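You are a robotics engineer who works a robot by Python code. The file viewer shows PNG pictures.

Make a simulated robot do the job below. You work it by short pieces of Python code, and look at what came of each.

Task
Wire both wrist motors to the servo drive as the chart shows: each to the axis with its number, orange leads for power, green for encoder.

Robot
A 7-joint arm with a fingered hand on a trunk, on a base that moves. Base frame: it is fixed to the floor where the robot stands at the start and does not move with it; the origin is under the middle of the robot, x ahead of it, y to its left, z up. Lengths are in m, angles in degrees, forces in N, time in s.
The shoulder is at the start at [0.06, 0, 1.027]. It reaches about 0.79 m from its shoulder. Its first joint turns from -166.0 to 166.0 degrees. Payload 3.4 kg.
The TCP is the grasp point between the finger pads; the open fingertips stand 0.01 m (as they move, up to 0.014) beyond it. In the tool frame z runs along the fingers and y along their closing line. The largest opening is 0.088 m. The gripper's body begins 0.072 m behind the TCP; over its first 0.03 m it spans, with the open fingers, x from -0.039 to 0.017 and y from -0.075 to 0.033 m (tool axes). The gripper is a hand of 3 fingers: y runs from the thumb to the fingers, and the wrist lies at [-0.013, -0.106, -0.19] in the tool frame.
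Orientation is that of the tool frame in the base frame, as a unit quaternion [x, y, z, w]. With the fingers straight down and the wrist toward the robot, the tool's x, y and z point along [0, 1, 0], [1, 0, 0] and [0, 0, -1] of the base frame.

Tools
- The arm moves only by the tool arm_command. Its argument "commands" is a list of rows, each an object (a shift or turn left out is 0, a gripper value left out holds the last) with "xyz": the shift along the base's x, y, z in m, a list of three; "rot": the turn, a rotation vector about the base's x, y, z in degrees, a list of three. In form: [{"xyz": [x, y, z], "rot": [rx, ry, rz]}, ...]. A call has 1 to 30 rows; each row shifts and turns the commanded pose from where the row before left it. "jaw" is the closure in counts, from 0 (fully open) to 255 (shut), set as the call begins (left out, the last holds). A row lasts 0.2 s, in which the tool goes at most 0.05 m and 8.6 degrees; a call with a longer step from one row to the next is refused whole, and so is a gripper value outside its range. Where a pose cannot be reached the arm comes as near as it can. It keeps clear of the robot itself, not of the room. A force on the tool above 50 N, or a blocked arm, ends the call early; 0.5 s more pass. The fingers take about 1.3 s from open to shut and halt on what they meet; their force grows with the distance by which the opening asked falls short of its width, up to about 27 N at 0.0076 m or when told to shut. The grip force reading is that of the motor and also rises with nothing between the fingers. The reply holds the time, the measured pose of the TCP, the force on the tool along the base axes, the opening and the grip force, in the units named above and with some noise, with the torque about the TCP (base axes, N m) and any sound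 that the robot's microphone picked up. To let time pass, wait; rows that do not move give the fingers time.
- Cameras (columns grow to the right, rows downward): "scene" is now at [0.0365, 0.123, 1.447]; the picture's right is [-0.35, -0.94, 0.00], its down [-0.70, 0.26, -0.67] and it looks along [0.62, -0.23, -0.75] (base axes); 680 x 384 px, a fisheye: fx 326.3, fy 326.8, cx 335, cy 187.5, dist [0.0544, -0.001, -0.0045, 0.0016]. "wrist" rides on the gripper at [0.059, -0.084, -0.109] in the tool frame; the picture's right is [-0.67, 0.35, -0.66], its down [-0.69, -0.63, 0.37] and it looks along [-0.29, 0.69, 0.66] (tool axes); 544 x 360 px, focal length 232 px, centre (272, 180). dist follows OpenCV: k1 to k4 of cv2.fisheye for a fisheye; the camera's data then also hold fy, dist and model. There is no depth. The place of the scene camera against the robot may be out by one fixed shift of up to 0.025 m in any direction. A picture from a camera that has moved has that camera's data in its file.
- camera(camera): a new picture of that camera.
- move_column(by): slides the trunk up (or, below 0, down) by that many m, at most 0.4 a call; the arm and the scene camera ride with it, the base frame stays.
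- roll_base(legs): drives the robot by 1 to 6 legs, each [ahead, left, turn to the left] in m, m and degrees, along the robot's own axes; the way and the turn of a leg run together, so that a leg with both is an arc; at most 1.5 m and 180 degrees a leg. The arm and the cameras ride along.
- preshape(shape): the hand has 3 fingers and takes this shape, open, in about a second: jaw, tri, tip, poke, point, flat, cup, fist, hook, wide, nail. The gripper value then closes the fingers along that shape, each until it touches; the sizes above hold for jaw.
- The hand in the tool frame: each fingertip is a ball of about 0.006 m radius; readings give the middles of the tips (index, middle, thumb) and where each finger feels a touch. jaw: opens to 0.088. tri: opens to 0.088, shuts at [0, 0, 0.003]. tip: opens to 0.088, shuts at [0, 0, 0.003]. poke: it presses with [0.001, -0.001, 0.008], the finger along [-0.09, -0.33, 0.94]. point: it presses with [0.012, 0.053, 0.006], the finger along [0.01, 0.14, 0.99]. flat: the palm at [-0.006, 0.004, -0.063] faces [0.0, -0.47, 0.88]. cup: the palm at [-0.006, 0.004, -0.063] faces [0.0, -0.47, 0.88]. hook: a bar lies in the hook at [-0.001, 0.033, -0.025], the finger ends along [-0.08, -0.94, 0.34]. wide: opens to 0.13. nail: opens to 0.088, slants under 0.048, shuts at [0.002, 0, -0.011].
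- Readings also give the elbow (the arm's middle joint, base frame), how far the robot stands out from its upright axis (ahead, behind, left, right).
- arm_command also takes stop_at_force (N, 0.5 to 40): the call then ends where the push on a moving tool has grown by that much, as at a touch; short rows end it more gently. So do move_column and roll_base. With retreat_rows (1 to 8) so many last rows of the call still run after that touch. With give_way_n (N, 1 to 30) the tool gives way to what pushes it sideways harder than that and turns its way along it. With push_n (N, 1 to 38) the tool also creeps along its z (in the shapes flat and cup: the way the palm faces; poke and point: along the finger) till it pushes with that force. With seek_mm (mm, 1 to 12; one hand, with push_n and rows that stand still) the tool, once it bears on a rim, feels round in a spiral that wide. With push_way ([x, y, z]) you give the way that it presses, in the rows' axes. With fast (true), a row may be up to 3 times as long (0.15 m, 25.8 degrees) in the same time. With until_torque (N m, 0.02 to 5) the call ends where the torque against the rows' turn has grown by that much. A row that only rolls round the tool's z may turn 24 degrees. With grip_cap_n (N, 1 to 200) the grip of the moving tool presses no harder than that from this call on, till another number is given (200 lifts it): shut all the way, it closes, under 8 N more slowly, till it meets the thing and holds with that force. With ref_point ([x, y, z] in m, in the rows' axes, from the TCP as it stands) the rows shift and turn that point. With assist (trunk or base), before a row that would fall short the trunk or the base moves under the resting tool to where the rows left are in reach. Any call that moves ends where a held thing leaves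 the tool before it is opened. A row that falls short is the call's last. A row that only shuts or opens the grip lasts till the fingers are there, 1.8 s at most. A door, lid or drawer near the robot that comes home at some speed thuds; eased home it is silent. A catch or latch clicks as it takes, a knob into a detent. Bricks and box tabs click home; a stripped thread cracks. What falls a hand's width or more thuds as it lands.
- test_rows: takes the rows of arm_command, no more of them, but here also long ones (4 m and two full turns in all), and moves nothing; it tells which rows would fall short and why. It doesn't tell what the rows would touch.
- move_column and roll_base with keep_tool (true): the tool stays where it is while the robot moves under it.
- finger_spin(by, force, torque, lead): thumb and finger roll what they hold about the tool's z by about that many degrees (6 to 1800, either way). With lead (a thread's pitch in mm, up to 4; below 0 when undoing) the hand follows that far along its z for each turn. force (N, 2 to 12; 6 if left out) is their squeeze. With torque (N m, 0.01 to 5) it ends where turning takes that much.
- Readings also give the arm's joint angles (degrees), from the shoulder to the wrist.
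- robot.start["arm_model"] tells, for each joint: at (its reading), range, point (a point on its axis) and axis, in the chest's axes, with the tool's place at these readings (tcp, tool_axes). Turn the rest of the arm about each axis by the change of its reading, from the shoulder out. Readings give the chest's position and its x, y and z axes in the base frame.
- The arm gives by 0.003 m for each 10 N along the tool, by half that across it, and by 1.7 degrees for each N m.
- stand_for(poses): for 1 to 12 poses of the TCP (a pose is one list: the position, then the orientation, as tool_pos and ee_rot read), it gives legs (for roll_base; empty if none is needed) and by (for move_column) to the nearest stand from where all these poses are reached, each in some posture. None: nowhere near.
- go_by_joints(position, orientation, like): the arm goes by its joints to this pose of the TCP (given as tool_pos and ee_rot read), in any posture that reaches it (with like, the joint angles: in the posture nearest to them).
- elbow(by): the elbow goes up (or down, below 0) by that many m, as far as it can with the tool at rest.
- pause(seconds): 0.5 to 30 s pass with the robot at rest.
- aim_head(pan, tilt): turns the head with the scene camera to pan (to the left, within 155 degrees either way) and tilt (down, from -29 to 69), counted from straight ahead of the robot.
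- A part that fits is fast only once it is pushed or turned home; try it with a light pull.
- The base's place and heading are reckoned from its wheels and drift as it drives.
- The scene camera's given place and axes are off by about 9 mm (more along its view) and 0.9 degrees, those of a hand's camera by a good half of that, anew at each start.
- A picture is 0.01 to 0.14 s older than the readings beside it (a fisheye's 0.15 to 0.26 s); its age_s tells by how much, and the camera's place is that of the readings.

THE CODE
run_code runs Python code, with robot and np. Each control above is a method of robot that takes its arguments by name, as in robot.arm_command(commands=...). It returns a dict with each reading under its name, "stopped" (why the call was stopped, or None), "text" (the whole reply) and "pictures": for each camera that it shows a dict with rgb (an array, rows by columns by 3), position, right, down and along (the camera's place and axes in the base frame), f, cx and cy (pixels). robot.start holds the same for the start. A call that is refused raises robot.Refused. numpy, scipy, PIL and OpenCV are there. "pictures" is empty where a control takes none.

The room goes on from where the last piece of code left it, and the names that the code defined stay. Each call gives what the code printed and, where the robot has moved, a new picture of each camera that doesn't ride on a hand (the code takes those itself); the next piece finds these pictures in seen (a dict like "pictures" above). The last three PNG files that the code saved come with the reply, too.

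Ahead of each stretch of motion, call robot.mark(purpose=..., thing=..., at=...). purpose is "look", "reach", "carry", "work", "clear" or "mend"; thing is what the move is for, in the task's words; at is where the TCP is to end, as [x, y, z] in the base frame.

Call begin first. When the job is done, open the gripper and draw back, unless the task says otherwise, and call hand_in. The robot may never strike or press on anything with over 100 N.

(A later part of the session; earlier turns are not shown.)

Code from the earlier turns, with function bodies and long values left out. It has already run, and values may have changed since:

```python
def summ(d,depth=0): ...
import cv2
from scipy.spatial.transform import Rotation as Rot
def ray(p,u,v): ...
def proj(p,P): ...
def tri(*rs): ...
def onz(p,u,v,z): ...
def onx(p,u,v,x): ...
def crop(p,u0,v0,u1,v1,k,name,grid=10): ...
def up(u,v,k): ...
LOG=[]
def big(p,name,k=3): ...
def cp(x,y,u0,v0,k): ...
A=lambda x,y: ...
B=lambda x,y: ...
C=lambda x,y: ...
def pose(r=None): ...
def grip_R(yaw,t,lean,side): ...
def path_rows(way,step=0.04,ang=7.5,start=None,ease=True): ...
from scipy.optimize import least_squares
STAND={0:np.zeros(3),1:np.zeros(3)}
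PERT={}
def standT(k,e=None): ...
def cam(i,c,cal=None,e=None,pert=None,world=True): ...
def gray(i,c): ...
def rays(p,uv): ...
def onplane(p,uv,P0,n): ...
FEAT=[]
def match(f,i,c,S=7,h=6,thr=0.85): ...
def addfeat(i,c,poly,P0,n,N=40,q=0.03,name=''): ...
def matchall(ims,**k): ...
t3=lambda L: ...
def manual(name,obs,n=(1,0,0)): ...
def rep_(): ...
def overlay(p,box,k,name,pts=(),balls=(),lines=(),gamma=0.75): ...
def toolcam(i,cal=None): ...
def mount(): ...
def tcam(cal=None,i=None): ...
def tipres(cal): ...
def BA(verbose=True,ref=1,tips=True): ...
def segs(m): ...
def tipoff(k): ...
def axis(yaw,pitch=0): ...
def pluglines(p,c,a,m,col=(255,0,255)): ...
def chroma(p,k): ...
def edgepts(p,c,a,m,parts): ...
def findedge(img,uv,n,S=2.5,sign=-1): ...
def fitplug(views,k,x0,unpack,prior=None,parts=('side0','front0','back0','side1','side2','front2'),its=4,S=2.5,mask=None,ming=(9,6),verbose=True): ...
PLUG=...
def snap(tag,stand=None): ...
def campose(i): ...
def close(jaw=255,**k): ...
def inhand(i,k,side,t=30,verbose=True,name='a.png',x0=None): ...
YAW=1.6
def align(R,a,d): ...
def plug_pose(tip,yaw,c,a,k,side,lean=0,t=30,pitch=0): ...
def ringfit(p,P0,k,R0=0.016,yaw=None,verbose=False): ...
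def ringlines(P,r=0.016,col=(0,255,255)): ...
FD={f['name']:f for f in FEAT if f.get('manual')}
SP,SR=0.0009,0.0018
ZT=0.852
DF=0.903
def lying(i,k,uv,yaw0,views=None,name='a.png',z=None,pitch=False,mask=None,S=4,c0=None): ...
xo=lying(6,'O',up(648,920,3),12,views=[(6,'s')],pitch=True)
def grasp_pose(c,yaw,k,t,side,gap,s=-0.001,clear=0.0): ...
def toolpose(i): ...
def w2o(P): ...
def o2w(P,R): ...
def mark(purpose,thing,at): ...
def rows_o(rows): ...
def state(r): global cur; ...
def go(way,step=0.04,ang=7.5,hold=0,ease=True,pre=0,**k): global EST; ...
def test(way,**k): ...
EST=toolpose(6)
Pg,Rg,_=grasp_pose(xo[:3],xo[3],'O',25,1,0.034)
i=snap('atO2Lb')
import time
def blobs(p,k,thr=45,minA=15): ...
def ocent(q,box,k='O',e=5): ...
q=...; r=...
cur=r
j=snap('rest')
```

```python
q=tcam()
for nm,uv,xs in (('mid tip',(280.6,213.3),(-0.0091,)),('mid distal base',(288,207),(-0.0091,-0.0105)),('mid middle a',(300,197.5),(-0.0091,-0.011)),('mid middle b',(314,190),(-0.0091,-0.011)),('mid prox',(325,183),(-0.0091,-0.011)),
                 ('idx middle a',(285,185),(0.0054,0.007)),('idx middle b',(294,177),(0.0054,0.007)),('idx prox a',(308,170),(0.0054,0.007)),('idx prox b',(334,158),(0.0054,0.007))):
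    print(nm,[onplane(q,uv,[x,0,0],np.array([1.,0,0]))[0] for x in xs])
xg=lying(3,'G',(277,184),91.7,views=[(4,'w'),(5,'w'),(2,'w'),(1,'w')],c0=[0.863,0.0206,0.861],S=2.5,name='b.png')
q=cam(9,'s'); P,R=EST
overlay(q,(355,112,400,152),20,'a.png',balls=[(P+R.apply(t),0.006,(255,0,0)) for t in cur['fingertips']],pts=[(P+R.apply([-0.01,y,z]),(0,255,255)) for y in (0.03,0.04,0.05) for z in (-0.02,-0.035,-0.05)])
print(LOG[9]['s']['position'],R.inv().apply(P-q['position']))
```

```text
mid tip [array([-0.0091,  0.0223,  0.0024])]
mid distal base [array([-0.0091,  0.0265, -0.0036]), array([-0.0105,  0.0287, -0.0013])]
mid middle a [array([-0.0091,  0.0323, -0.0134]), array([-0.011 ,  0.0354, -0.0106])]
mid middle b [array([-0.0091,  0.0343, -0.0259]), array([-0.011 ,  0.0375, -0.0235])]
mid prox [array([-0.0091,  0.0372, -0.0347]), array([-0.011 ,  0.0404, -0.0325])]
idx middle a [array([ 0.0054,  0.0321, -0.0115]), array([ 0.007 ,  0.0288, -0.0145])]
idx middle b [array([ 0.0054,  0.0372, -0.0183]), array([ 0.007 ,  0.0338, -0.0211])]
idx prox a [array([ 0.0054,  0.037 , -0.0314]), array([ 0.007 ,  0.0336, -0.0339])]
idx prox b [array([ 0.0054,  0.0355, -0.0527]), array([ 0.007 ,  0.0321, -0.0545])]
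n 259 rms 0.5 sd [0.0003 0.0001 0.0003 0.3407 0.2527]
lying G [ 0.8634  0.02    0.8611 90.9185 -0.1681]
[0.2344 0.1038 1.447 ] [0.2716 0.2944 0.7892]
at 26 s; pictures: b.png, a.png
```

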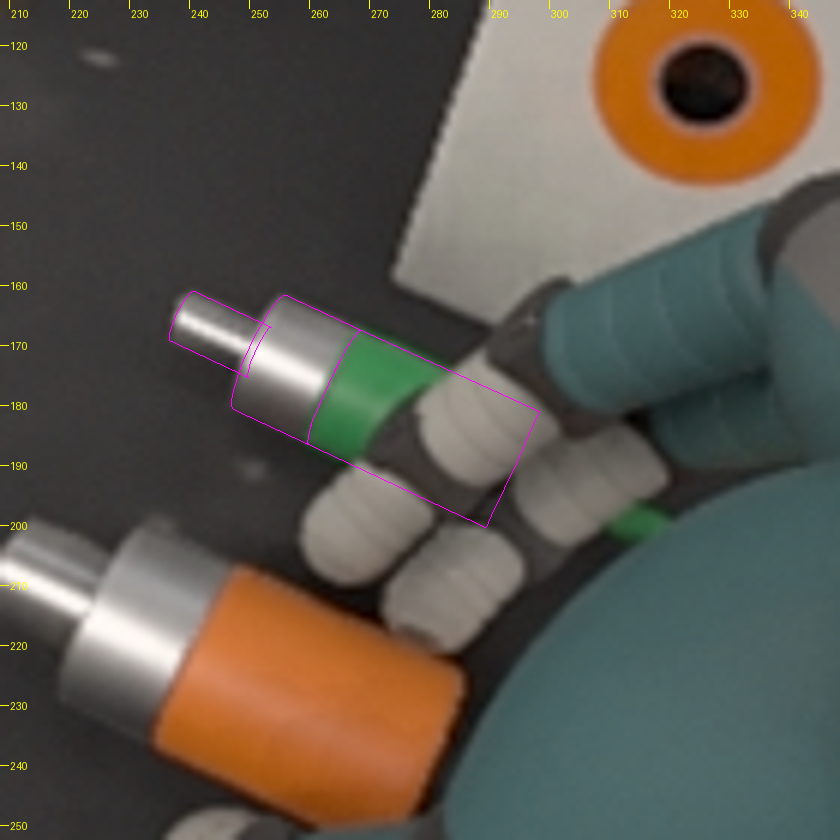

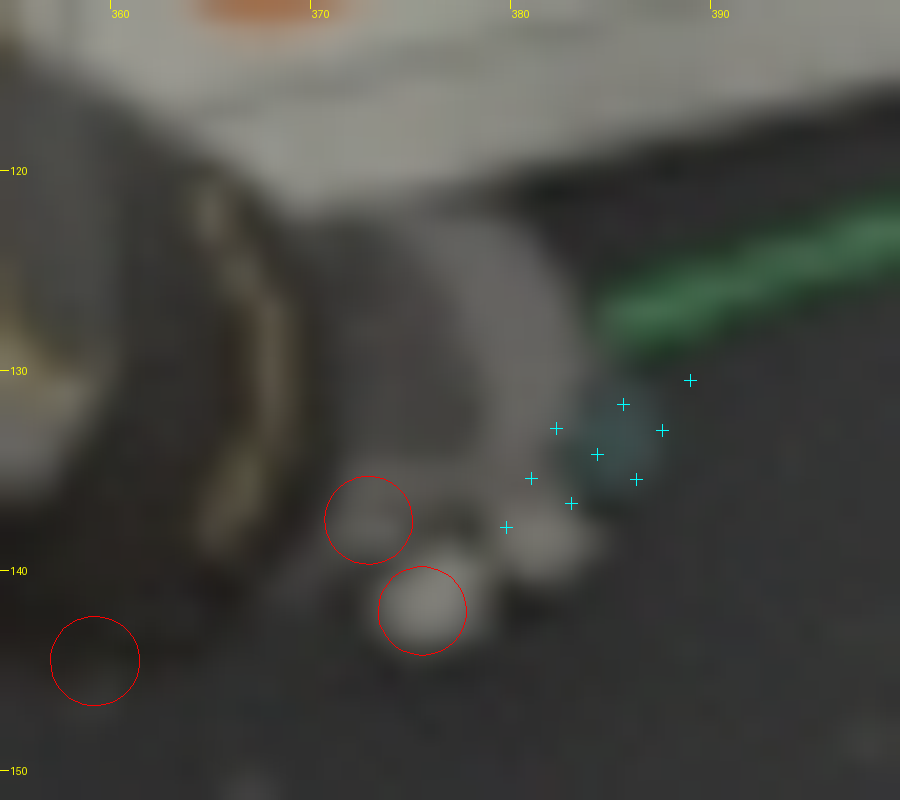

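```python
from scipy.optimize import brentq
def grasp_pose(c,yaw,k,t,side,gap,s=-0.001,clear=0.0,lean=None,verbose=True):
    """fingertips down on the bench; the lean makes the thumb and the lower finger touch together at the plug's width"""
    def tips(g): h=g/2+0.006; return np.array([[0.0054,h-0.001,0.003],[-0.0091,h,0.003],[0.0003,-h-0.0005,0.0023]])
    rad=np.array([0.006,0.006,0.0078])
    def f(l): z=grip_R(yaw,t,l,side).apply(tips(2*PLUG[k]['r']+0.003))[:,2]-rad; return min(z[0],z[1])-z[2]
    if lean is None: lean=brentq(f,-20,20)
    R=grip_R(yaw,t,lean,side); T=R.apply(tips(gap)); mid=((T[0]+T[1])/2+T[2])/2
    P=np.array(c)+axis(yaw)*s-mid; P[2]=ZT+clear-(T[:,2]-rad).min()
    if verbose: print('lean',round(lean,1),'tip heights',(P[2]+T[:,2]-ZT)*1000,'P',P)
    return P,R,lean
J=lambda gap:int(round(255*(1-gap/0.0885)))
TT=22
Pg,Rg,ln=grasp_pose(xg[:3]+[-0.018,0,0],xg[3],'G',TT,1,0.060)
way=[([0.812,-0.19,0.91],grip_R(12,24,5,1)),([0.80,-0.09,0.935],grip_R(50,23,5,1)),([0.825,0.005,0.915],grip_R(85,22,5,1)),(Pg+[-0.003,0,0.028],Rg)]
test(way)
mark('reach','rear green lead, left plug',Pg)
r=go(way,jaw=J(0.060))
i=snap('preG2L'); big(LOG[i]['w'],'w.png',2)
xg=lying(i,'G',(0,0),xg[3],c0=xg[:3],S=3)
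```

```text
lean 4.0 tip heights [14.0953  8.7474  7.8   ] P [0.8457 0.0187 0.8644]
13 every row is in reach
{'stopped': None, 'clock': 29.1, 'tool_pos': [0.8413, 0.0169, 0.8914], 'ft_force': [0.0, -0.5, 0.9], 'wrist_torque': [-0.02, 0.04, 0.02], 'finger_gap': 0.0589, 'grasp_force': 0.0, 'joint angles': [19.0, 41.9, 18.2, 83.7, 36.2, 20.6, -33.7]}
   ['fingertips: [[0.0057, 0.034, 0.0037], [-0.0082, 0.0348, 0.003], [0.0004, -0.036, 0.0026]]']
snap 10 preG2L
n 42 rms 0.49 sd [0.0003 0.0003 0.0005 0.3975 0.2996]
lying G [ 0.8637  0.0198  0.8609 93.8241  0.0103]
at 29 s; pictures: scene, w.png, a.png
```

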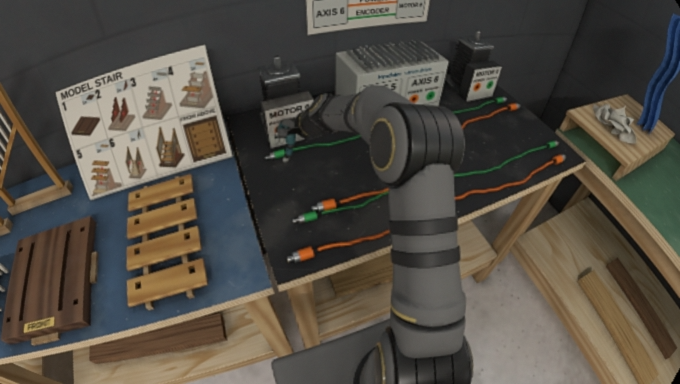

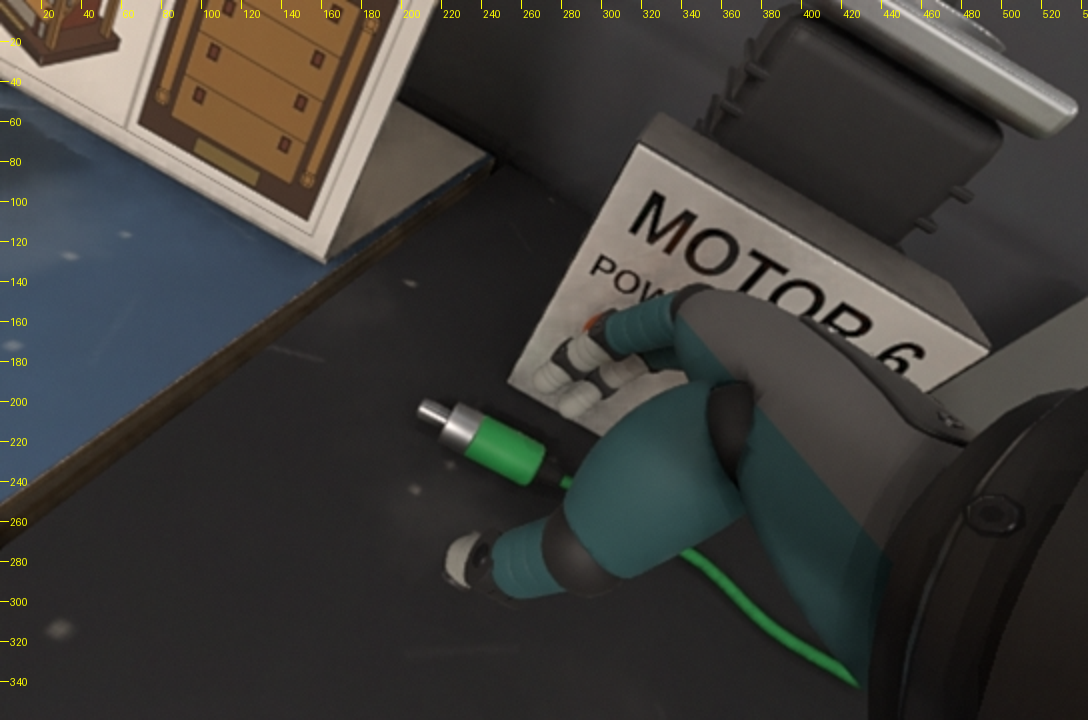

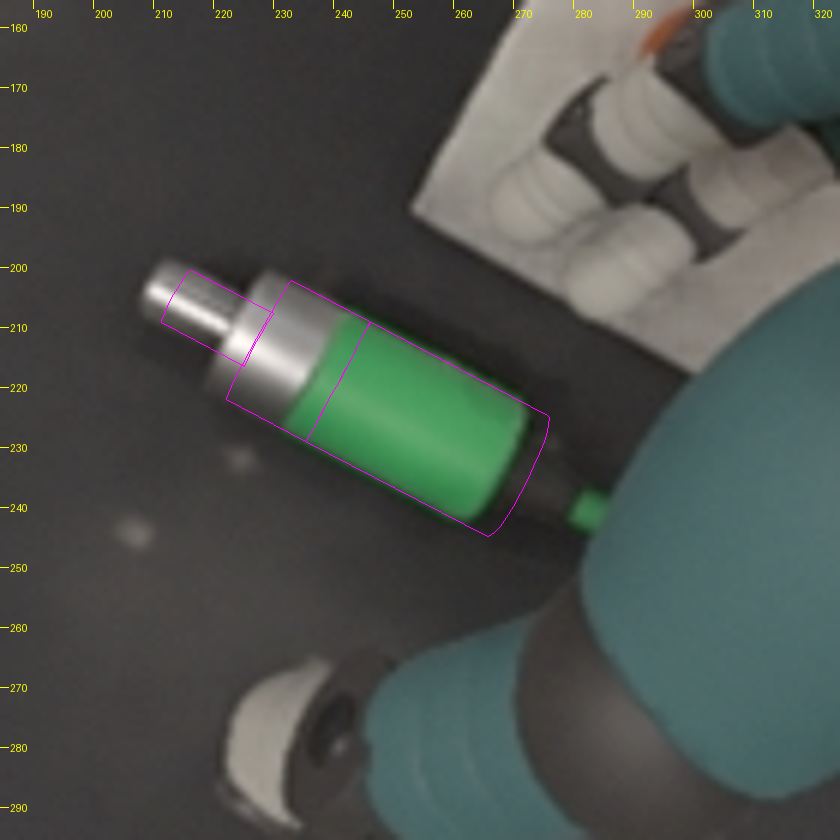

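```python
def localize(i,c='w',S=8,free=False,extra=(),verbose=True,keep=True):
    sig=np.array([SP]*3+[SR]*3) if c=='w' else np.array([.002]*3+[.004]*3)
    if free: sig=np.array([.015]*3+[.015]*3)
    F=[f for f in FEAT if len(f['obs'])>=2 and not f.get('manual') and f['ref']!=(i,c)]
    x=PERT.get((i,c),np.zeros(6))
    for SS in (S,3):
        M=[(f,match(f,i,c,S=SS)) for f in F]; M=[(f,m) for f,m in M if m is not None]
        Pw=np.array([f['P'] for f,m in M]+[e[0] for e in extra]); U=np.array([m for f,m in M]+[e[1] for e in extra])
        if len(Pw)<2: print('localize: too few',len(Pw)); return
        def res(x):
            d=(proj(cam(i,c,pert=x),Pw)-U); nr=np.linalg.norm(d,axis=1,keepdims=True)/0.5+1e-9
            return np.r_[(d/0.5*np.sqrt(4*np.log1p(nr**2/4))/nr).ravel(),x/sig]
        x=least_squares(res,x,x_scale=1e-3).x; PERT[(i,c)]=x
    d=np.linalg.norm(proj(cam(i,c),Pw)-U,axis=1)
    if keep:
        for (f,m),e in zip(M,d):
            if e<1.5: f['obs'][(i,c)]=m
    if verbose: print('loc',i,c,'n',len(Pw),'med',np.median(d).round(2),x[:3]*1000,np.degrees(x[3:]))
localize(10); print(toolpose(10)[0],EST[0],campose(10)[0],pose()[0])
xg=lying(10,'G',(0,0),xg[3],c0=xg[:3],S=6)
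```

```text
loc 10 w n 33 med 0.11 [-0.0002  0.5455 -0.1002] [-0.059   0.0543 -0.1201]
[0.8422 0.0168 0.8927] [0.8427 0.0187 0.8924] [0.8426 0.0174 0.8929] [0.8413 0.0169 0.8914]
n 68 rms 0.42 sd [0.0003 0.0001 0.0004 0.3589 0.2889]
lying G [ 0.863   0.0226  0.8607 94.0423  0.0225]
at 29 s; pictures: a.png
```

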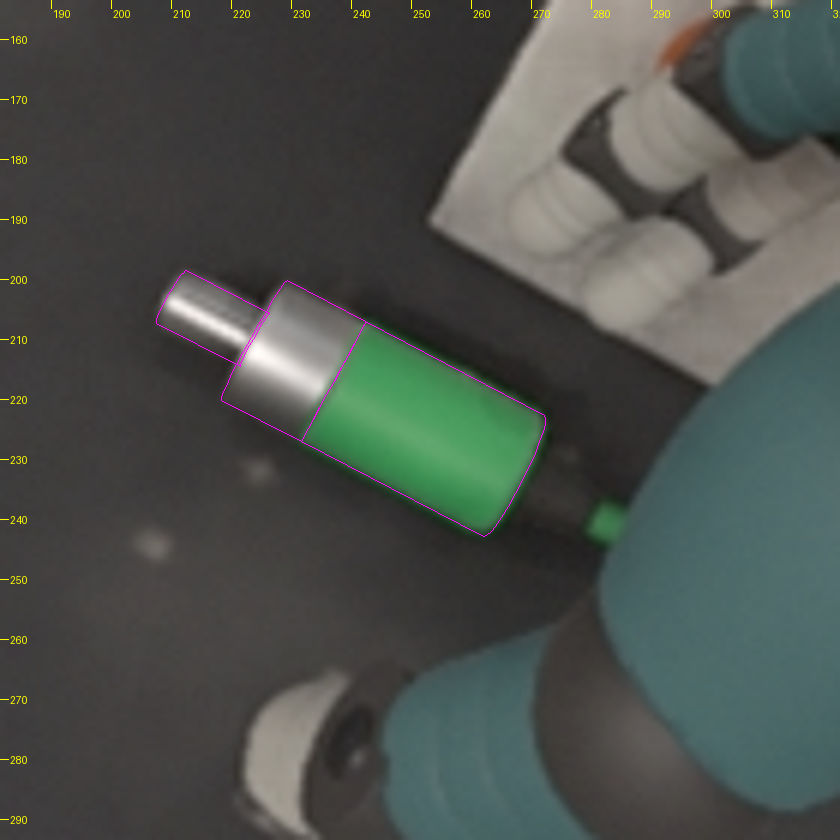

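```python
EST=toolpose(10)
Pg,Rg,ln=grasp_pose(xg[:3]+[-0.017,-0.001,0],94,'G',TT,1,0.059,s=0.0)
mark('reach','rear green lead, left plug',Pg)
r=go([(Pg+[0,0,0.016],Rg),(Pg+[0,0,-0.002],Rg)],step=0.005,stop_at_force=2.5)
print(Pg)
r=robot.arm_command(commands=[dict(xyz=[0.001,0,-0.0004])]*3+[dict(xyz=[0,0,0])]*2,jaw=J(0.023)); state(r)
i=snap('atG2L'); localize(i); EST=toolpose(i); print(EST[0])
xg=lying(i,'G',(0,0),96,c0=[0.849,0.0216,0.861],S=6)
```

```text
lean 4.0 tip heights [14.0248  8.677   7.8   ] P [0.8463 0.0213 0.8644]
{'stopped': None, 'clock': 31.1, 'tool_pos': [0.8473, 0.0234, 0.8624], 'ft_force': [-0.2, 0.0, 2.6], 'wrist_torque': [0.0, 0.08, 0.0], 'finger_gap': 0.059, 'grasp_force': 0.1, 'joint angles': [21.1, 48.1, 21.7, 80.5, 36.3, 20.4, -39.4]}
   ['fingertips: [[0.0057, 0.034, 0.0037], [-0.0082, 0.0348, 0.003], [0.0004, -0.036, 0.0026]]', 'touch: [-, -, [-0.0046, -0.04, 0.0079]]']
[0.8463 0.0213 0.8644]
{'stopped': 'stopped in row 5: the held thing left the tool; the commanded pose is now the measured one', 'clock': 32.7, 'tool_pos': [0.8493, 0.0233, 0.8615], 'ft_force': [-0.4, 1.0, 2.3], 'wrist_torque': [-0.07, -0.03, 0.01], 'finger_gap': 0.0233, 'grasp_force': 0.1, 'joint angles': [20.7, 48.7, 21.5, 79.5, 36.1, 20.4, -39.3]}
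   ['mean force: [0.9, 0.08, 3.62]', 'fingertips: [[0.0047, 0.0192, 0.003], [-0.0106, 0.017, 0.0024], [0.0005, -0.0191, 0.0016]]', 'touch: [-, [-0.0131, 0.0151, 0.0091], -]', 'stopped in row 5: the held thing left the tool; the commanded pose is now the measured one']
snap 11 atG2L
loc 11 w n 23 med 0.12 [ 0.3924 -0.6957 -0.1904] [ 0.0254  0.0565 -0.0068]
[0.8501 0.0219 0.8636]
n 65 rms 0.62 sd [0.0002 0.0001 0.0003 0.3433 0.2838]
lying G [ 0.8519  0.022   0.8604 97.8836  0.01  ]
at 33 s; pictures: scene, a.png
```

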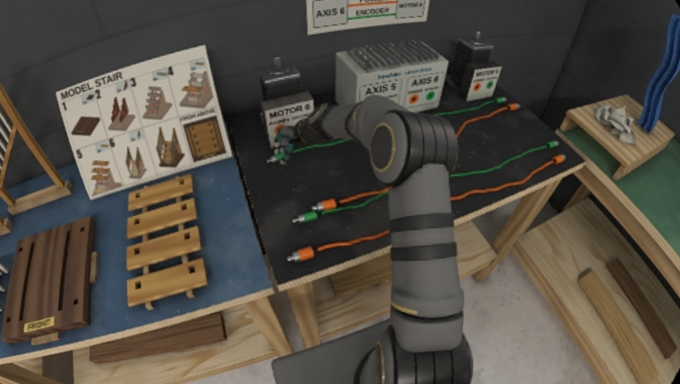

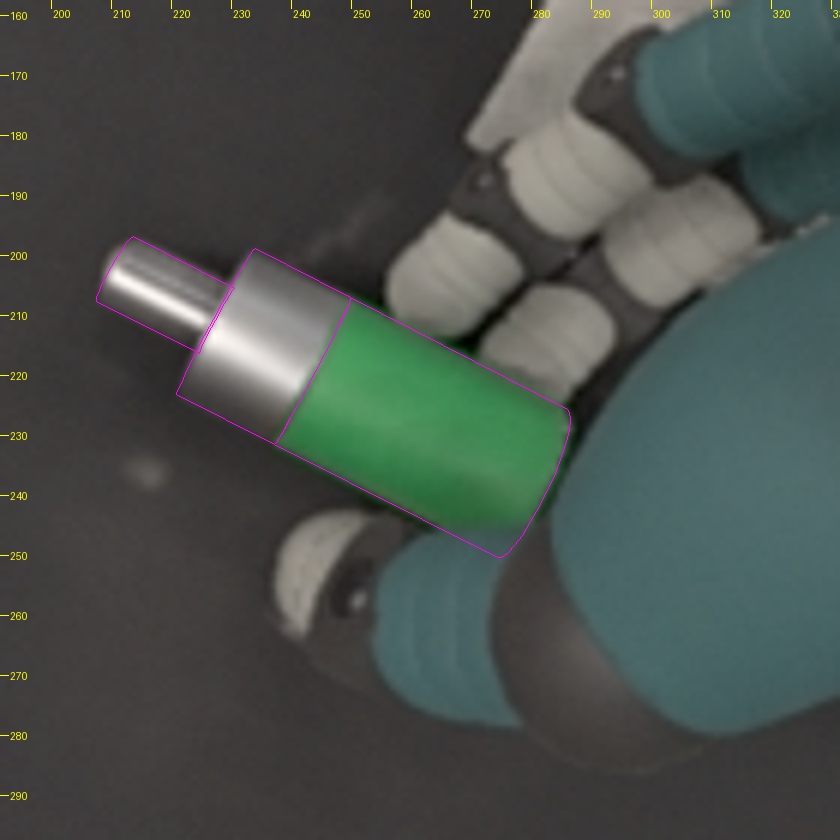

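```python
r=robot.arm_command(commands=[dict(xyz=[0,0,0])]*4,jaw=255,grip_cap_n=12); state(r)
i=snap('gripG2L'); c,a,xh=inhand(i,'G',1,t=TT)
def heights(r,c,a):
    T=np.array(r['fingertips'])-c; u=np.cross(a,[0,1,0]); u/=np.linalg.norm(u); u*=-np.sign(u[2]); print('tips above axis (mm)',(T@u*1000).round(1),'along',(T@a*1000).round(1))
heights(cur,c,a)
```

```text
{'stopped': None, 'clock': 34.6, 'tool_pos': [0.8511, 0.0227, 0.8624], 'ft_force': [0.6, 1.4, 3.6], 'wrist_torque': [0.01, -0.05, -0.01], 'finger_gap': 0.0143, 'grasp_force': 11.6, 'joint angles': [20.8, 48.7, 21.5, 79.5, 36.1, 20.4, -39.4]}
   ['mean force: [0.88, 0.29, 3.6]', 'fingertips: [[0.005, 0.0104, 0.0028], [-0.0096, 0.0134, 0.0032], [-0.0002, -0.0129, 0.0023]]', 'touch: [[0.004, 0.0083, 0.0048], [-0.011, 0.0092, 0.0068], [-0.0003, -0.0091, 0.0033]]']
snap 12 gripG2L
n 53 rms 0.54 sd [0.0002 0.0004 0.0007 0.9375 0.6448]
in hand [-0.0015 -0.0005  0.0042 21.9076 -1.5833] tip [ 0.0341 -0.0015  0.0185]
tips above axis (mm) [ 3.7 -2.1  2.2] along [ 5.2 -8.3  0.8]
at 35 s; pictures: scene, a.png
```

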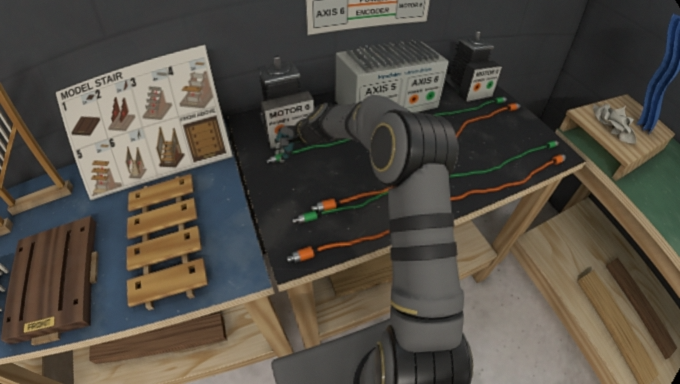

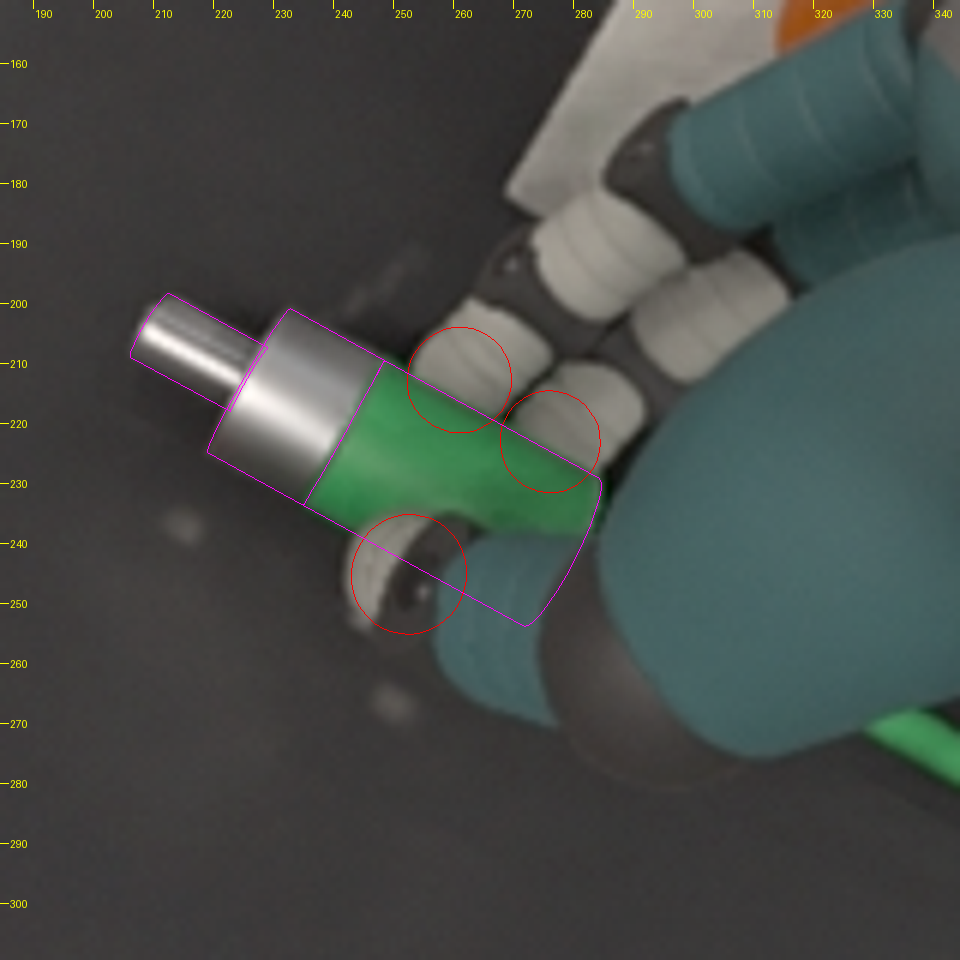

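```python
nF=axis(YAW); eF=np.array([-nF[1],nF[0],0])
def onface(y,z=0.907): return np.array([(DF-nF[1]*y)/nF[0],y,z])
SOCK={'m6pow':onface(0.005),'m6enc':onface(-0.0555),'a5pow':onface(-0.253),'a5enc':onface(-0.3135),'a6pow':onface(-0.403),'a6enc':onface(-0.4635)}
Pp,Rp=plug_pose(SOCK['a5enc']-nF*0.035,YAW,c,a,'G',1,lean=-8,t=TT)
way=[(EST[0]+[-0.004,-0.001,0.015],EST[1]),([0.815,-0.01,0.915],grip_R(78,TT,2,1)),([0.78,-0.10,0.945],grip_R(42,TT,0,1)),([0.785,-0.24,0.94],grip_R(10,TT,-5,1)),(Pp,Rp)]
test(way+[plug_pose(SOCK['a5enc']+nF*0.015,YAW,c,a,'G',1,lean=-8,t=TT)])
mark('carry','rear green lead, left plug to AXIS 5 encoder',Pp)
r=go(way[:2],step=0.02)
i=snap('liftG2L'); c,a,xh=inhand(i,'G',1,t=TT,x0=xh); heights(cur,c,a)
```

```text
17 would fall short: row 17 (row 17: the arm is stretched; short by 0.02 m and 0.0 degrees; no clear posture reaches the last pose from here; it does with the base 0.1 m ahead and 0.0 to the left; it does with the tool turned by [0.0, -30.0, -4.0] degrees about the base axes; with assist the robot looks for a place from which the rows are in reach)
{'stopped': None, 'clock': 36.2, 'tool_pos': [0.8153, -0.0099, 0.9142], 'ft_force': [-0.7, -1.2, -0.1], 'wrist_torque': [0.02, -0.02, -0.02], 'finger_gap': 0.0121, 'grasp_force': 8.8, 'joint angles': [15.4, 30.8, 10.9, 95.3, 37.1, 15.8, -21.3]}
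   ['fingertips: [[0.005, 0.0104, 0.0028], [-0.0093, 0.0129, 0.0037], [0.0005, -0.0138, 0.0019]]', 'touch: [[0.0047, 0.0075, 0.004], [-0.0098, 0.0087, 0.0025], [-0.0001, -0.0105, 0.003]]']
snap 13 liftG2L
n 48 rms 0.54 sd [0.0002 0.0004 0.0005 0.9434 0.6179]
in hand [-0.0015 -0.0008  0.0049 20.4009 -4.4493] tip [ 0.0343 -0.0038  0.0182]
tips above axis (mm) [ 4.2 -1.6  3.5] along [ 4.5 -8.8  1.8]
at 36 s; pictures: scene, a.png
```

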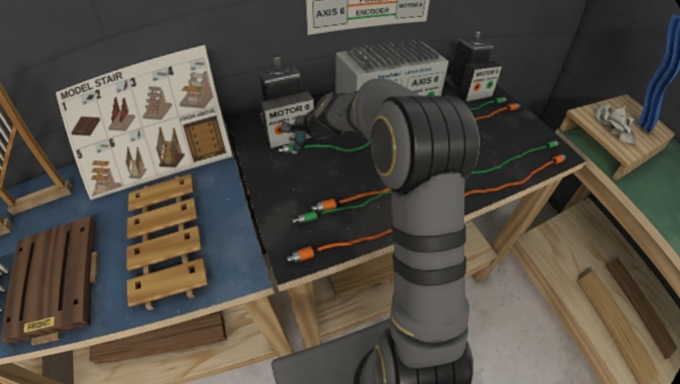

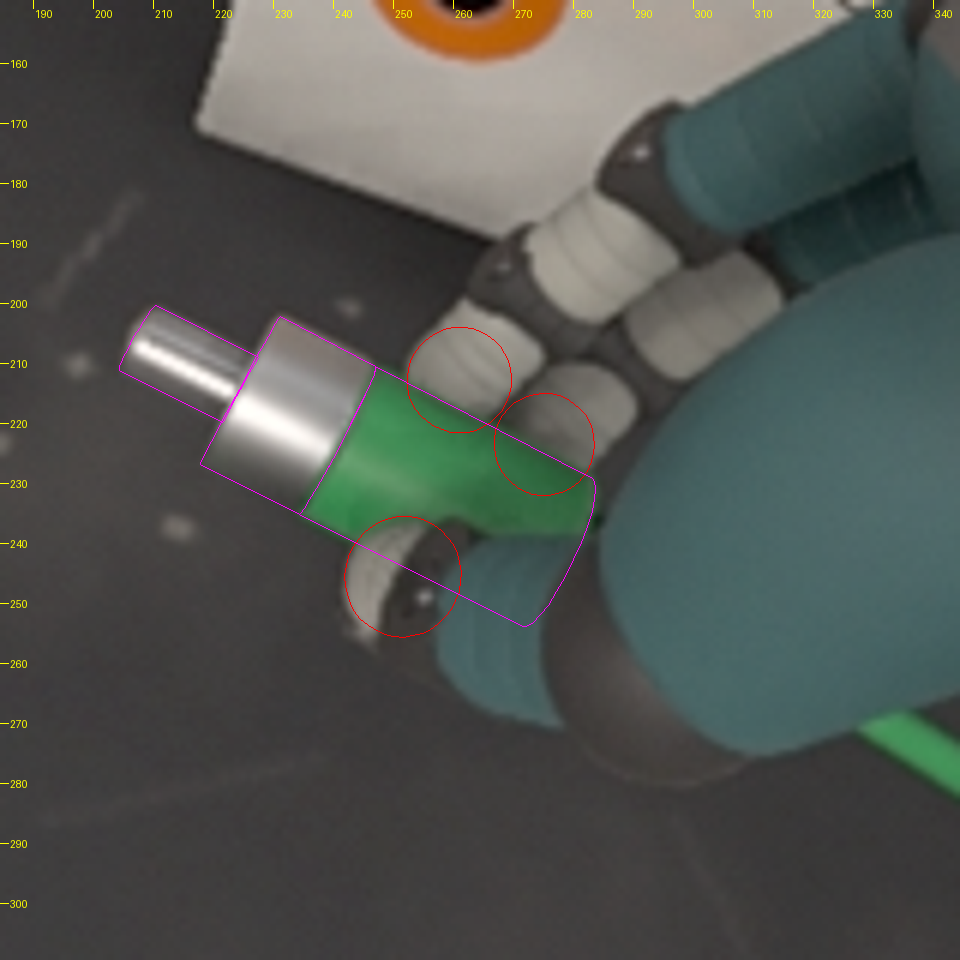

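```python
i2=snap('lift2')
r=robot.pause(seconds=1.0); state(r)
i3=snap('lift3')
poses=[]
for nm,k in (('a5enc','G'),('a5pow','O'),('m6enc','G'),('m6pow','O')):
    P,R=plug_pose(SOCK[nm]+nF*0.02,YAW,c,a,'G',1,lean=-6,t=TT); poses.append([*P,*R.as_quat()])
print(robot.stand_for(poses=poses)['text'])
for j in (i2,i3):
    c,a,xh=inhand(j,'G',1,t=TT,x0=xh); heights(cur,c,a)
```

```text
snap 14 lift2
{'stopped': None, 'clock': 37.2, 'tool_pos': [0.8151, -0.01, 0.9141], 'ft_force': [0.1, 0.9, 0.1], 'wrist_torque': [-0.01, -0.01, -0.04], 'finger_gap': 0.0121, 'grasp_force': 8.2, 'joint angles': [15.4, 30.8, 10.8, 95.3, 37.1, 15.8, -21.3]}
   ['mean force: [-0.04, -0.14, -0.37]', 'fingertips: [[0.005, 0.0104, 0.0028], [-0.0091, 0.0122, 0.0043], [0.0005, -0.0138, 0.0019]]', 'touch: [[0.005, 0.0071, 0.004], [-0.009, 0.0086, 0.0034], [-0.0005, -0.0103, 0.0028]]']
snap 15 lift3
legs: [[0.075, 0.0, 0.0]]
by: 0.0
n 48 rms 0.57 sd [0.0002 0.0004 0.0006 0.9449 0.6229]
in hand [-0.0015 -0.0008  0.0049 20.5446 -4.2766] tip [ 0.0343 -0.0037  0.0183]
tips above axis (mm) [ 4.3 -2.1  3.5] along [ 4.5 -8.2  1.8]
n 50 rms 0.54 sd [0.0002 0.0004 0.0005 0.9081 0.607 ]
in hand [-0.0013 -0.001   0.0048 21.3143 -2.0095] tip [ 0.0344 -0.0024  0.0187]
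tips above axis (mm) [ 4.1 -2.4  3.3] along [ 4.7 -7.9  1. ]
at 37 s; pictures: scene, a.png
```

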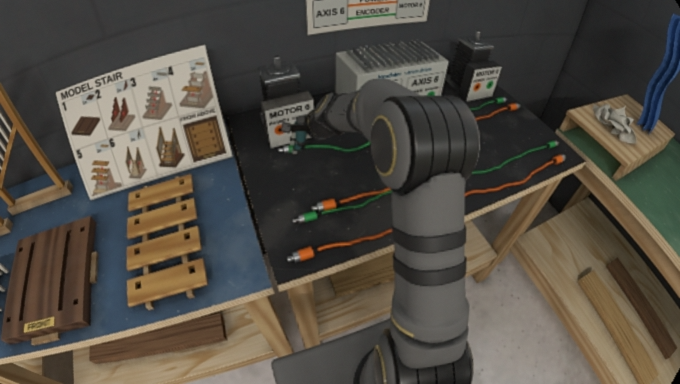

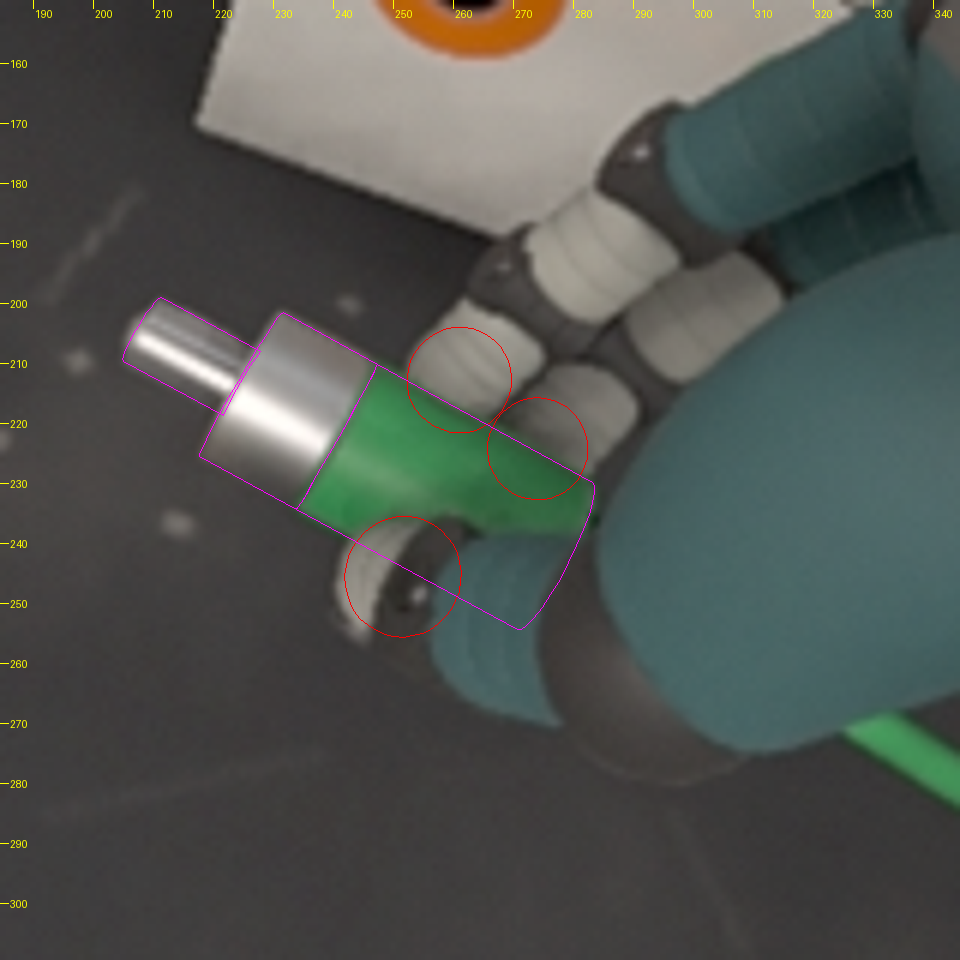

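```python
AM=robot.start['arm_model']; AP=np.array(AM['point']); AX=np.array(AM['axis']); AX/=np.linalg.norm(AX,axis=1,keepdims=True); Q0=np.array(AM['at']); QR=np.array(AM['range'])
def fk(q):
    R=np.eye(3); t=np.zeros(3); pts=[]
    for j in range(7):
        Rj=Rot.from_rotvec(AX[j]*np.radians(q[j]-Q0[j])).as_matrix(); pts.append(R@AP[j]+t)
        t=t+R@(AP[j]-Rj@AP[j]); R=R@Rj
    return R@np.array(AM['tcp'])+t,Rot.from_matrix(R@np.array(AM['tool_axes']).T),np.array(pts)
P_,R_,_=fk(cur['joint angles']); print(P_+cur['chest position'],cur['tool_pos'])
WR=np.array([-0.013,-0.106,-0.19])
def wd(P,R,base,z=1.026): return np.linalg.norm(P+R.apply(WR)-[base[0]+0.0595,base[1],z])
for e in (2,10,20,30,40,130,140,147):
    q=np.array(Q0); q[3]=e; P_,R_,pts=fk(q); print(e,round(np.linalg.norm(P_+R_.apply(WR)-pts[1]),3),end='; ')
T={nm:plug_pose(SOCK[nm]+nF*0.018,YAW,c,a,'G',1,lean=-6,t=TT) for nm in ('a5enc','a5pow','m6enc','m6pow')}
T['O2L']=grasp_pose([0.662,-0.037,0],90,'O',TT,1,0.03,verbose=False)[:2]
T['G1L']=grasp_pose([0.648,0.006,0],92,'G',TT,1,0.03,verbose=False)[:2]
T['O1L']=grasp_pose([0.565,0.042,0],92,'O',TT,1,0.03,verbose=False)[:2]
print()
for b in ((0.2,-0.02),(0.24,-0.08),(0.26,-0.12),(0.26,-0.16),(0.27,-0.16),(0.24,-0.2),(0.2,-0.2)):
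    print(b,{k:round(wd(*v,b),3) for k,v in T.items()})
print(robot.stand_for(poses=[[*P,*R.as_quat()] for P,R in T.values()])['text'])
print(onz(cam(10,'s'),300,255,ZT+0.011),onz(cam(10,'s'),309,216,ZT+0.009),onz(cam(10,'s'),329,204,ZT+0.011), 'edge',onz(cam(10,'s'),273,292,ZT))
```

```text
[ 0.8155 -0.0122  0.9127] [0.8151, -0.01, 0.9141]
2 0.572; 10 0.575; 20 0.574; 30 0.569; 40 0.56; 130 0.307; 140 0.264; 147 0.233; 
(0.2, -0.02) {'a5enc': np.float64(0.594), 'a5pow': np.float64(0.574), 'm6enc': np.float64(0.551), 'm6pow': np.float64(0.558), 'O2L': np.float64(0.304), 'G1L': np.float64(0.281), 'O1L': np.float64(0.194)}
(0.24, -0.08) {'a5enc': np.float64(0.537), 'a5pow': np.float64(0.522), 'm6enc': np.float64(0.521), 'm6pow': np.float64(0.536), 'O2L': np.float64(0.25), 'G1L': np.float64(0.234), 'O1L': np.float64(0.156)}
(0.26, -0.12) {'a5enc': np.float64(0.508), 'a5pow': np.float64(0.497), 'm6enc': np.float64(0.512), 'm6pow': np.float64(0.531), 'O2L': np.float64(0.226), 'G1L': np.float64(0.217), 'O1L': np.float64(0.151)}
(0.26, -0.16) {'a5enc': np.float64(0.501), 'a5pow': np.float64(0.495), 'm6enc': np.float64(0.525), 'm6pow': np.float64(0.549), 'O2L': np.float64(0.23), 'G1L': np.float64(0.228), 'O1L': np.float64(0.174)}
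(0.27, -0.16) {'a5enc': np.float64(0.491), 'a5pow': np.float64(0.485), 'm6enc': np.float64(0.516), 'm6pow': np.float64(0.54), 'O2L': np.float64(0.22), 'G1L': np.float64(0.218), 'O1L': np.float64(0.167)}
(0.24, -0.2) {'a5enc': np.float64(0.517), 'a5pow': np.float64(0.516), 'm6enc': np.float64(0.559), 'm6pow': np.float64(0.585), 'O2L': np.float64(0.258), 'G1L': np.float64(0.262), 'O1L': np.float64(0.216)}
(0.2, -0.2) {'a5enc': np.float64(0.557), 'a5pow': np.float64(0.555), 'm6enc': np.float64(0.595), 'm6pow': np.float64(0.62), 'O2L': np.float64(0.297), 'G1L': np.float64(0.298), 'O1L': np.float64(0.246)}
legs: None
by: None
[0.5546 0.0558 0.863 ] [0.6427 0.009  0.861 ] [ 0.6578 -0.0428  0.863 ] edge [0.4994 0.1279 0.852 ]
at 37 s; pictures: scene
```

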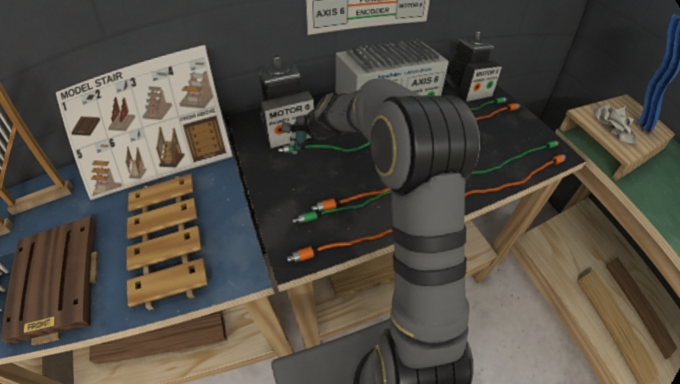

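```python
def roll(leg,**k):
    """drive; keeps EST riding along (in the new stand's odometry error = old one)"""
    global EST
    b0=np.array(cur['robot x, y, heading']); r=robot.roll_base(legs=[leg],**k); state(r); b1=np.array(r['robot x, y, heading']); print('base',b0,b1)
    Rz0,t0=standT(LOG[-1]['stand']); n=max(STAND)+1; c1=np.array([b1[0],b1[1],0]); d=Rz0@c1+t0-c1
    STAND[n]=np.array([d[0],d[1],STAND[LOG[-1]['stand']][2]])
    i=snap('stand%d'%n,stand=n); Pc,Rc=campose(i); Pm,Rm=pose(); EST=o2w((Pc+Pm)/2,Rc); return i
Pp,Rp=plug_pose(SOCK['a5enc']-nF*0.03,YAW,c,a,'G',1,lean=-6,t=TT)
mark('carry','rear green lead, left plug to AXIS 5 encoder',Pp)
r=go([([0.762,-0.07,0.94],grip_R(35,TT,0,1))],step=0.035)
i=roll([0.03,-0.12,0])
if cur['finger_gap']>0.010 and cur['grasp_force']>4 and 'touch' in cur:
    r=go([([0.805,-0.275,0.93],grip_R(10,TT,-4,1)),(Pp,Rp)],step=0.035)
    i=snap('preA5E')
big(LOG[i]['w'],'w.png',2)
```

```text
{'stopped': None, 'clock': 39.3, 'tool_pos': [0.7625, -0.0703, 0.9389], 'ft_force': [0.0, -0.8, -0.5], 'wrist_torque': [0.03, 0.01, 0.01], 'finger_gap': 0.0144, 'grasp_force': 8.2, 'joint angles': [-49.5, 28.9, -60.7, 109.9, 19.4, 16.9, 46.9]}
   ['fingertips: [[0.005, 0.0104, 0.0028], [-0.0096, 0.0126, 0.0029], [0.0005, -0.0138, 0.0019]]', 'touch: [[0.0049, 0.0065, 0.0043], [-0.0098, 0.0079, 0.0022], [0.0001, -0.0101, 0.003]]']
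{'stopped': None, 'clock': 40.8, 'tool_pos': [0.7944, -0.1882, 0.9396], 'ft_force': [-0.6, 0.2, -0.4], 'wrist_torque': [0.03, 0.0, 0.02], 'finger_gap': 0.014, 'grasp_force': 8.8, 'joint angles': [-49.4, 29.0, -60.7, 109.7, 19.5, 17.1, 46.9]}
   ['fingertips: [[0.005, 0.0104, 0.0028], [-0.0096, 0.0126, 0.0029], [0.0005, -0.0138, 0.0019]]', 'touch: [[0.0053, 0.0066, 0.0041], [-0.0098, 0.0081, 0.0023], [0.0003, -0.0102, 0.003]]']
base [ 0.1988 -0.02    0.3   ] [ 0.2277 -0.1418  0.6   ]
snap 16 stand2
{'stopped': None, 'clock': 43.1, 'tool_pos': [0.8433, -0.3178, 0.9105], 'ft_force': [0.8, -0.1, -0.4], 'wrist_torque': [0.05, 0.0, -0.01], 'finger_gap': 0.0131, 'grasp_force': 8.4, 'joint angles': [-25.8, 56.9, -62.0, 77.6, 28.9, 42.5, 72.8]}
   ['fingertips: [[0.005, 0.0104, 0.0028], [-0.0085, 0.0122, 0.0032], [0.0005, -0.0138, 0.0019]]', 'touch: [[0.0049, 0.0071, 0.0047], [-0.0091, 0.0083, 0.0037], [0.0004, -0.0101, 0.0031]]']
snap 17 preA5E
at 43 s; pictures: scene, w.png
```

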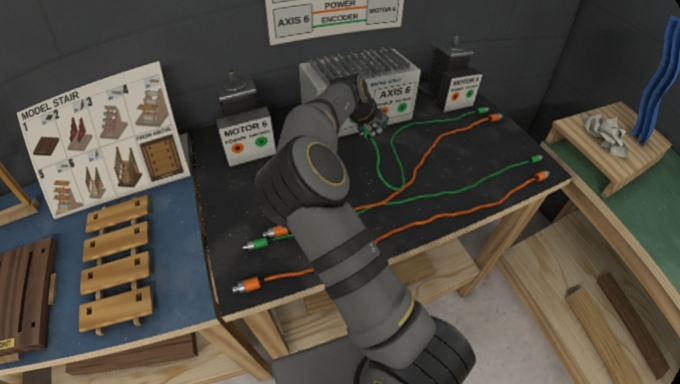

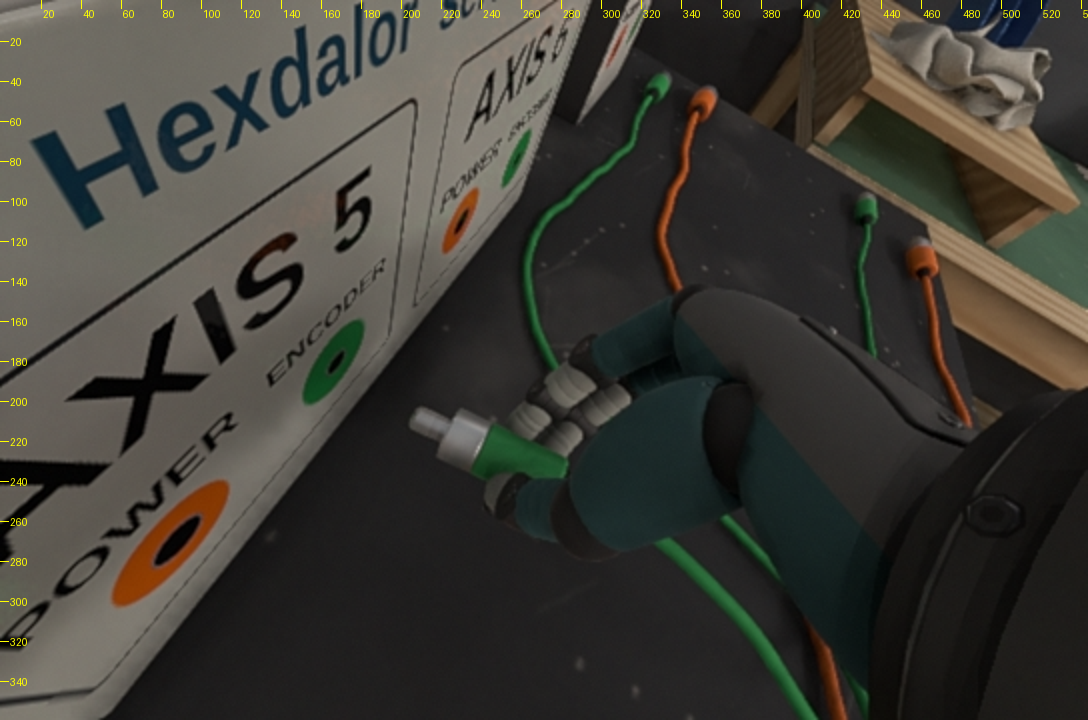

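```python
def ringobs(i,names,c='w',guess=None,verbose=True):
    out=[]
    for nm in names:
        k='O' if nm.endswith('pow') else 'G'; q=cam(i,c); P0=SOCK[nm]
        if guess and nm in guess: P0=onplane(q,guess[nm],SOCK[nm],nF)[0]
        uv,Cc,rr=ringfit(q,P0,k,R0=0.015); out.append((SOCK[nm],uv))
        if verbose: print(nm,'px',uv,'on face',Cc,'r',round(rr,5))
        if nm in FD: FD[nm]['obs'][(i,c)]=uv
    return out
for j in (7,9): localize(j)
ringobs(9,['a5pow','a5enc','a6pow','a6enc'])
ex=ringobs(17,['a5pow','a5enc','a6pow','a6enc'],guess={'a5pow':up(170,542,2),'a5enc':up(334,362,2),'a6pow':up(461,220,2),'a6enc':up(516,158,2)})
localize(17,free=True,extra=ex); localize(17,'s',free=True); localize(16,'s',free=True); localize(16,free=True); localize(10,'s')
for k in list(PERT):
    if k[0] in (16,17): PERT[k]=np.zeros(6)
BA(); rep_()
c,a,xh=inhand(17,'G',1,t=TT,x0=xh); heights(cur,c,a)
```

```text
loc 7 w n 4 med 0.19 [ 0.3147  0.4959 -0.0172] [-0.0327  0.0325  0.0119]
loc 9 w n 4 med 0.18 [ 0.3074  0.5273 -0.017 ] [-0.0359  0.0331  0.0138]
a5pow px [201.808   88.9961] on face [ 0.9104 -0.253   0.9069] r 0.0156
a5enc px [241.7368  71.0533] on face [ 0.9121 -0.3143  0.9072] r 0.01526
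a6pow px [275.1348  56.1866] on face [ 0.9145 -0.4009  0.9074] r 0.01526
a6enc px [290.3645  49.2351] on face [ 0.9162 -0.461   0.9078] r 0.01519
a5pow px [ 88.166  269.3689] on face [ 0.9104 -0.2529  0.9096] r 0.01533
a5enc px [167.3705 180.4247] on face [ 0.9121 -0.3124  0.9107] r 0.01498
a6pow px [230.0065 110.3032] on face [ 0.9144 -0.3955  0.9117] r 0.01473
a6enc px [257.8389  79.11  ] on face [ 0.916  -0.4537  0.9126] r 0.01446
loc 17 w n 7 med 0.23 [ 2.2479 -1.1529 -1.999 ] [-0.329   0.1026 -0.1069]
loc 17 s n 145 med 0.12 [0.6964 0.0753 0.5035] [ 0.0074 -0.014   0.0015]
loc 16 s n 139 med 0.12 [-0.5665  0.4186 -0.3249] [ 0.0153  0.0421 -0.0392]
loc 16 w n 4 med 0.02 [ 0.8023  0.6276 -0.4791] [-0.0082  0.0355 -0.0647]
loc 10 s n 142 med 0.08 [-0.0111 -0.5366  0.3261] [-0.0286  0.0183 -0.0023]
cost 613 3986 it 9 {(9, 'w'): (8, 0.05), (10, 's'): (142, 0.07), (10, 'w'): (33, 0.08), (11, 'w'): (23, 0.08), (16, 's'): (139, 0.09), (16, 'w'): (4, 0.04), (17, 's'): (144, 0.09), (17, 'w'): (7, 0.05)}
w [ 4.1592 -5.3642 -4.9489] [-0.3884 -0.4264 -0.345 ] sd [0.5 0.5 0.9] [0.1  0.12 0.13]
s [ 1.7784 16.3838  5.1628] [-0.0343  0.3113  0.1222] sd [1.9 1.5 2. ] [0.12 0.14 0.15]
stand {0: array([-0.0022, -0.001 ,  0.0009]), 1: array([0., 0., 0.]), 2: array([-0.0008,  0.0002, -0.001 ])} tips [-0.4 -0.5 -0.5 -0.1  0.1  0.2 -0.1 -0.9 -0.   0.3 -0.1 -0.5]
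m6pow [0.9036 0.0051 0.9061]
m6enc [ 0.9046 -0.0564  0.9068]
TL [0.9044 0.0378 0.9742]
BL [0.9058 0.0381 0.8502]
chartBL [ 1.1236 -0.1432  1.0613]
G2tip [0.8631 0.0587 0.8603]
O2tip [0.8078 0.0524 0.8651]
a5pow [ 0.9107 -0.2536  0.9062]
a5enc [ 0.9127 -0.3155  0.9063]
a6pow [ 0.9154 -0.4032  0.9061]
a6enc [ 0.9174 -0.4652  0.9062]
table 34 0.8516291758161754 [0.8494 0.8494 0.8506 0.8508 0.8509 0.851  0.8511 0.8511 0.8512 0.8512 0.8512 0.8513 0.8514 0.8515 0.8515 0.8516 0.8516 0.8516 0.8518 0.8518 0.852  0.852
 0.8521 0.8528 0.8531 0.8533 0.8538 0.8544 0.8545 0.8598 0.8612 0.8615 0.8623 0.8665]
blue 11 0.8516657306898429 [0.851  0.8515 0.8515 0.8515 0.8516 0.8517 0.8517 0.8546 0.8744 0.8748 0.8751]
m6 19 0.9033263285373804 [0.9015 0.9022 0.9023 0.9025 0.9026 0.9031 0.9031 0.9033 0.9033 0.9033 0.9038 0.9046 0.9046 0.905  0.905  0.9051 0.9052 0.9053 0.9055]
chart 12 1.1251644356554125 [1.1219 1.1221 1.1225 1.1226 1.1227 1.1249 1.1254 1.1255 1.1267 1.1269 1.127  1.1281]
n 53 rms 0.5 sd [0.0002 0.0003 0.0005 0.9659 0.6292]
in hand [-0.0018 -0.0011  0.0048 24.0193 -4.0912] tip [ 0.0332 -0.0038  0.0203]
tips above axis (mm) [ 4.5 -1.3  3.5] along [ 4.5 -7.7  1.8]
at 43 s; pictures: a.png
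```

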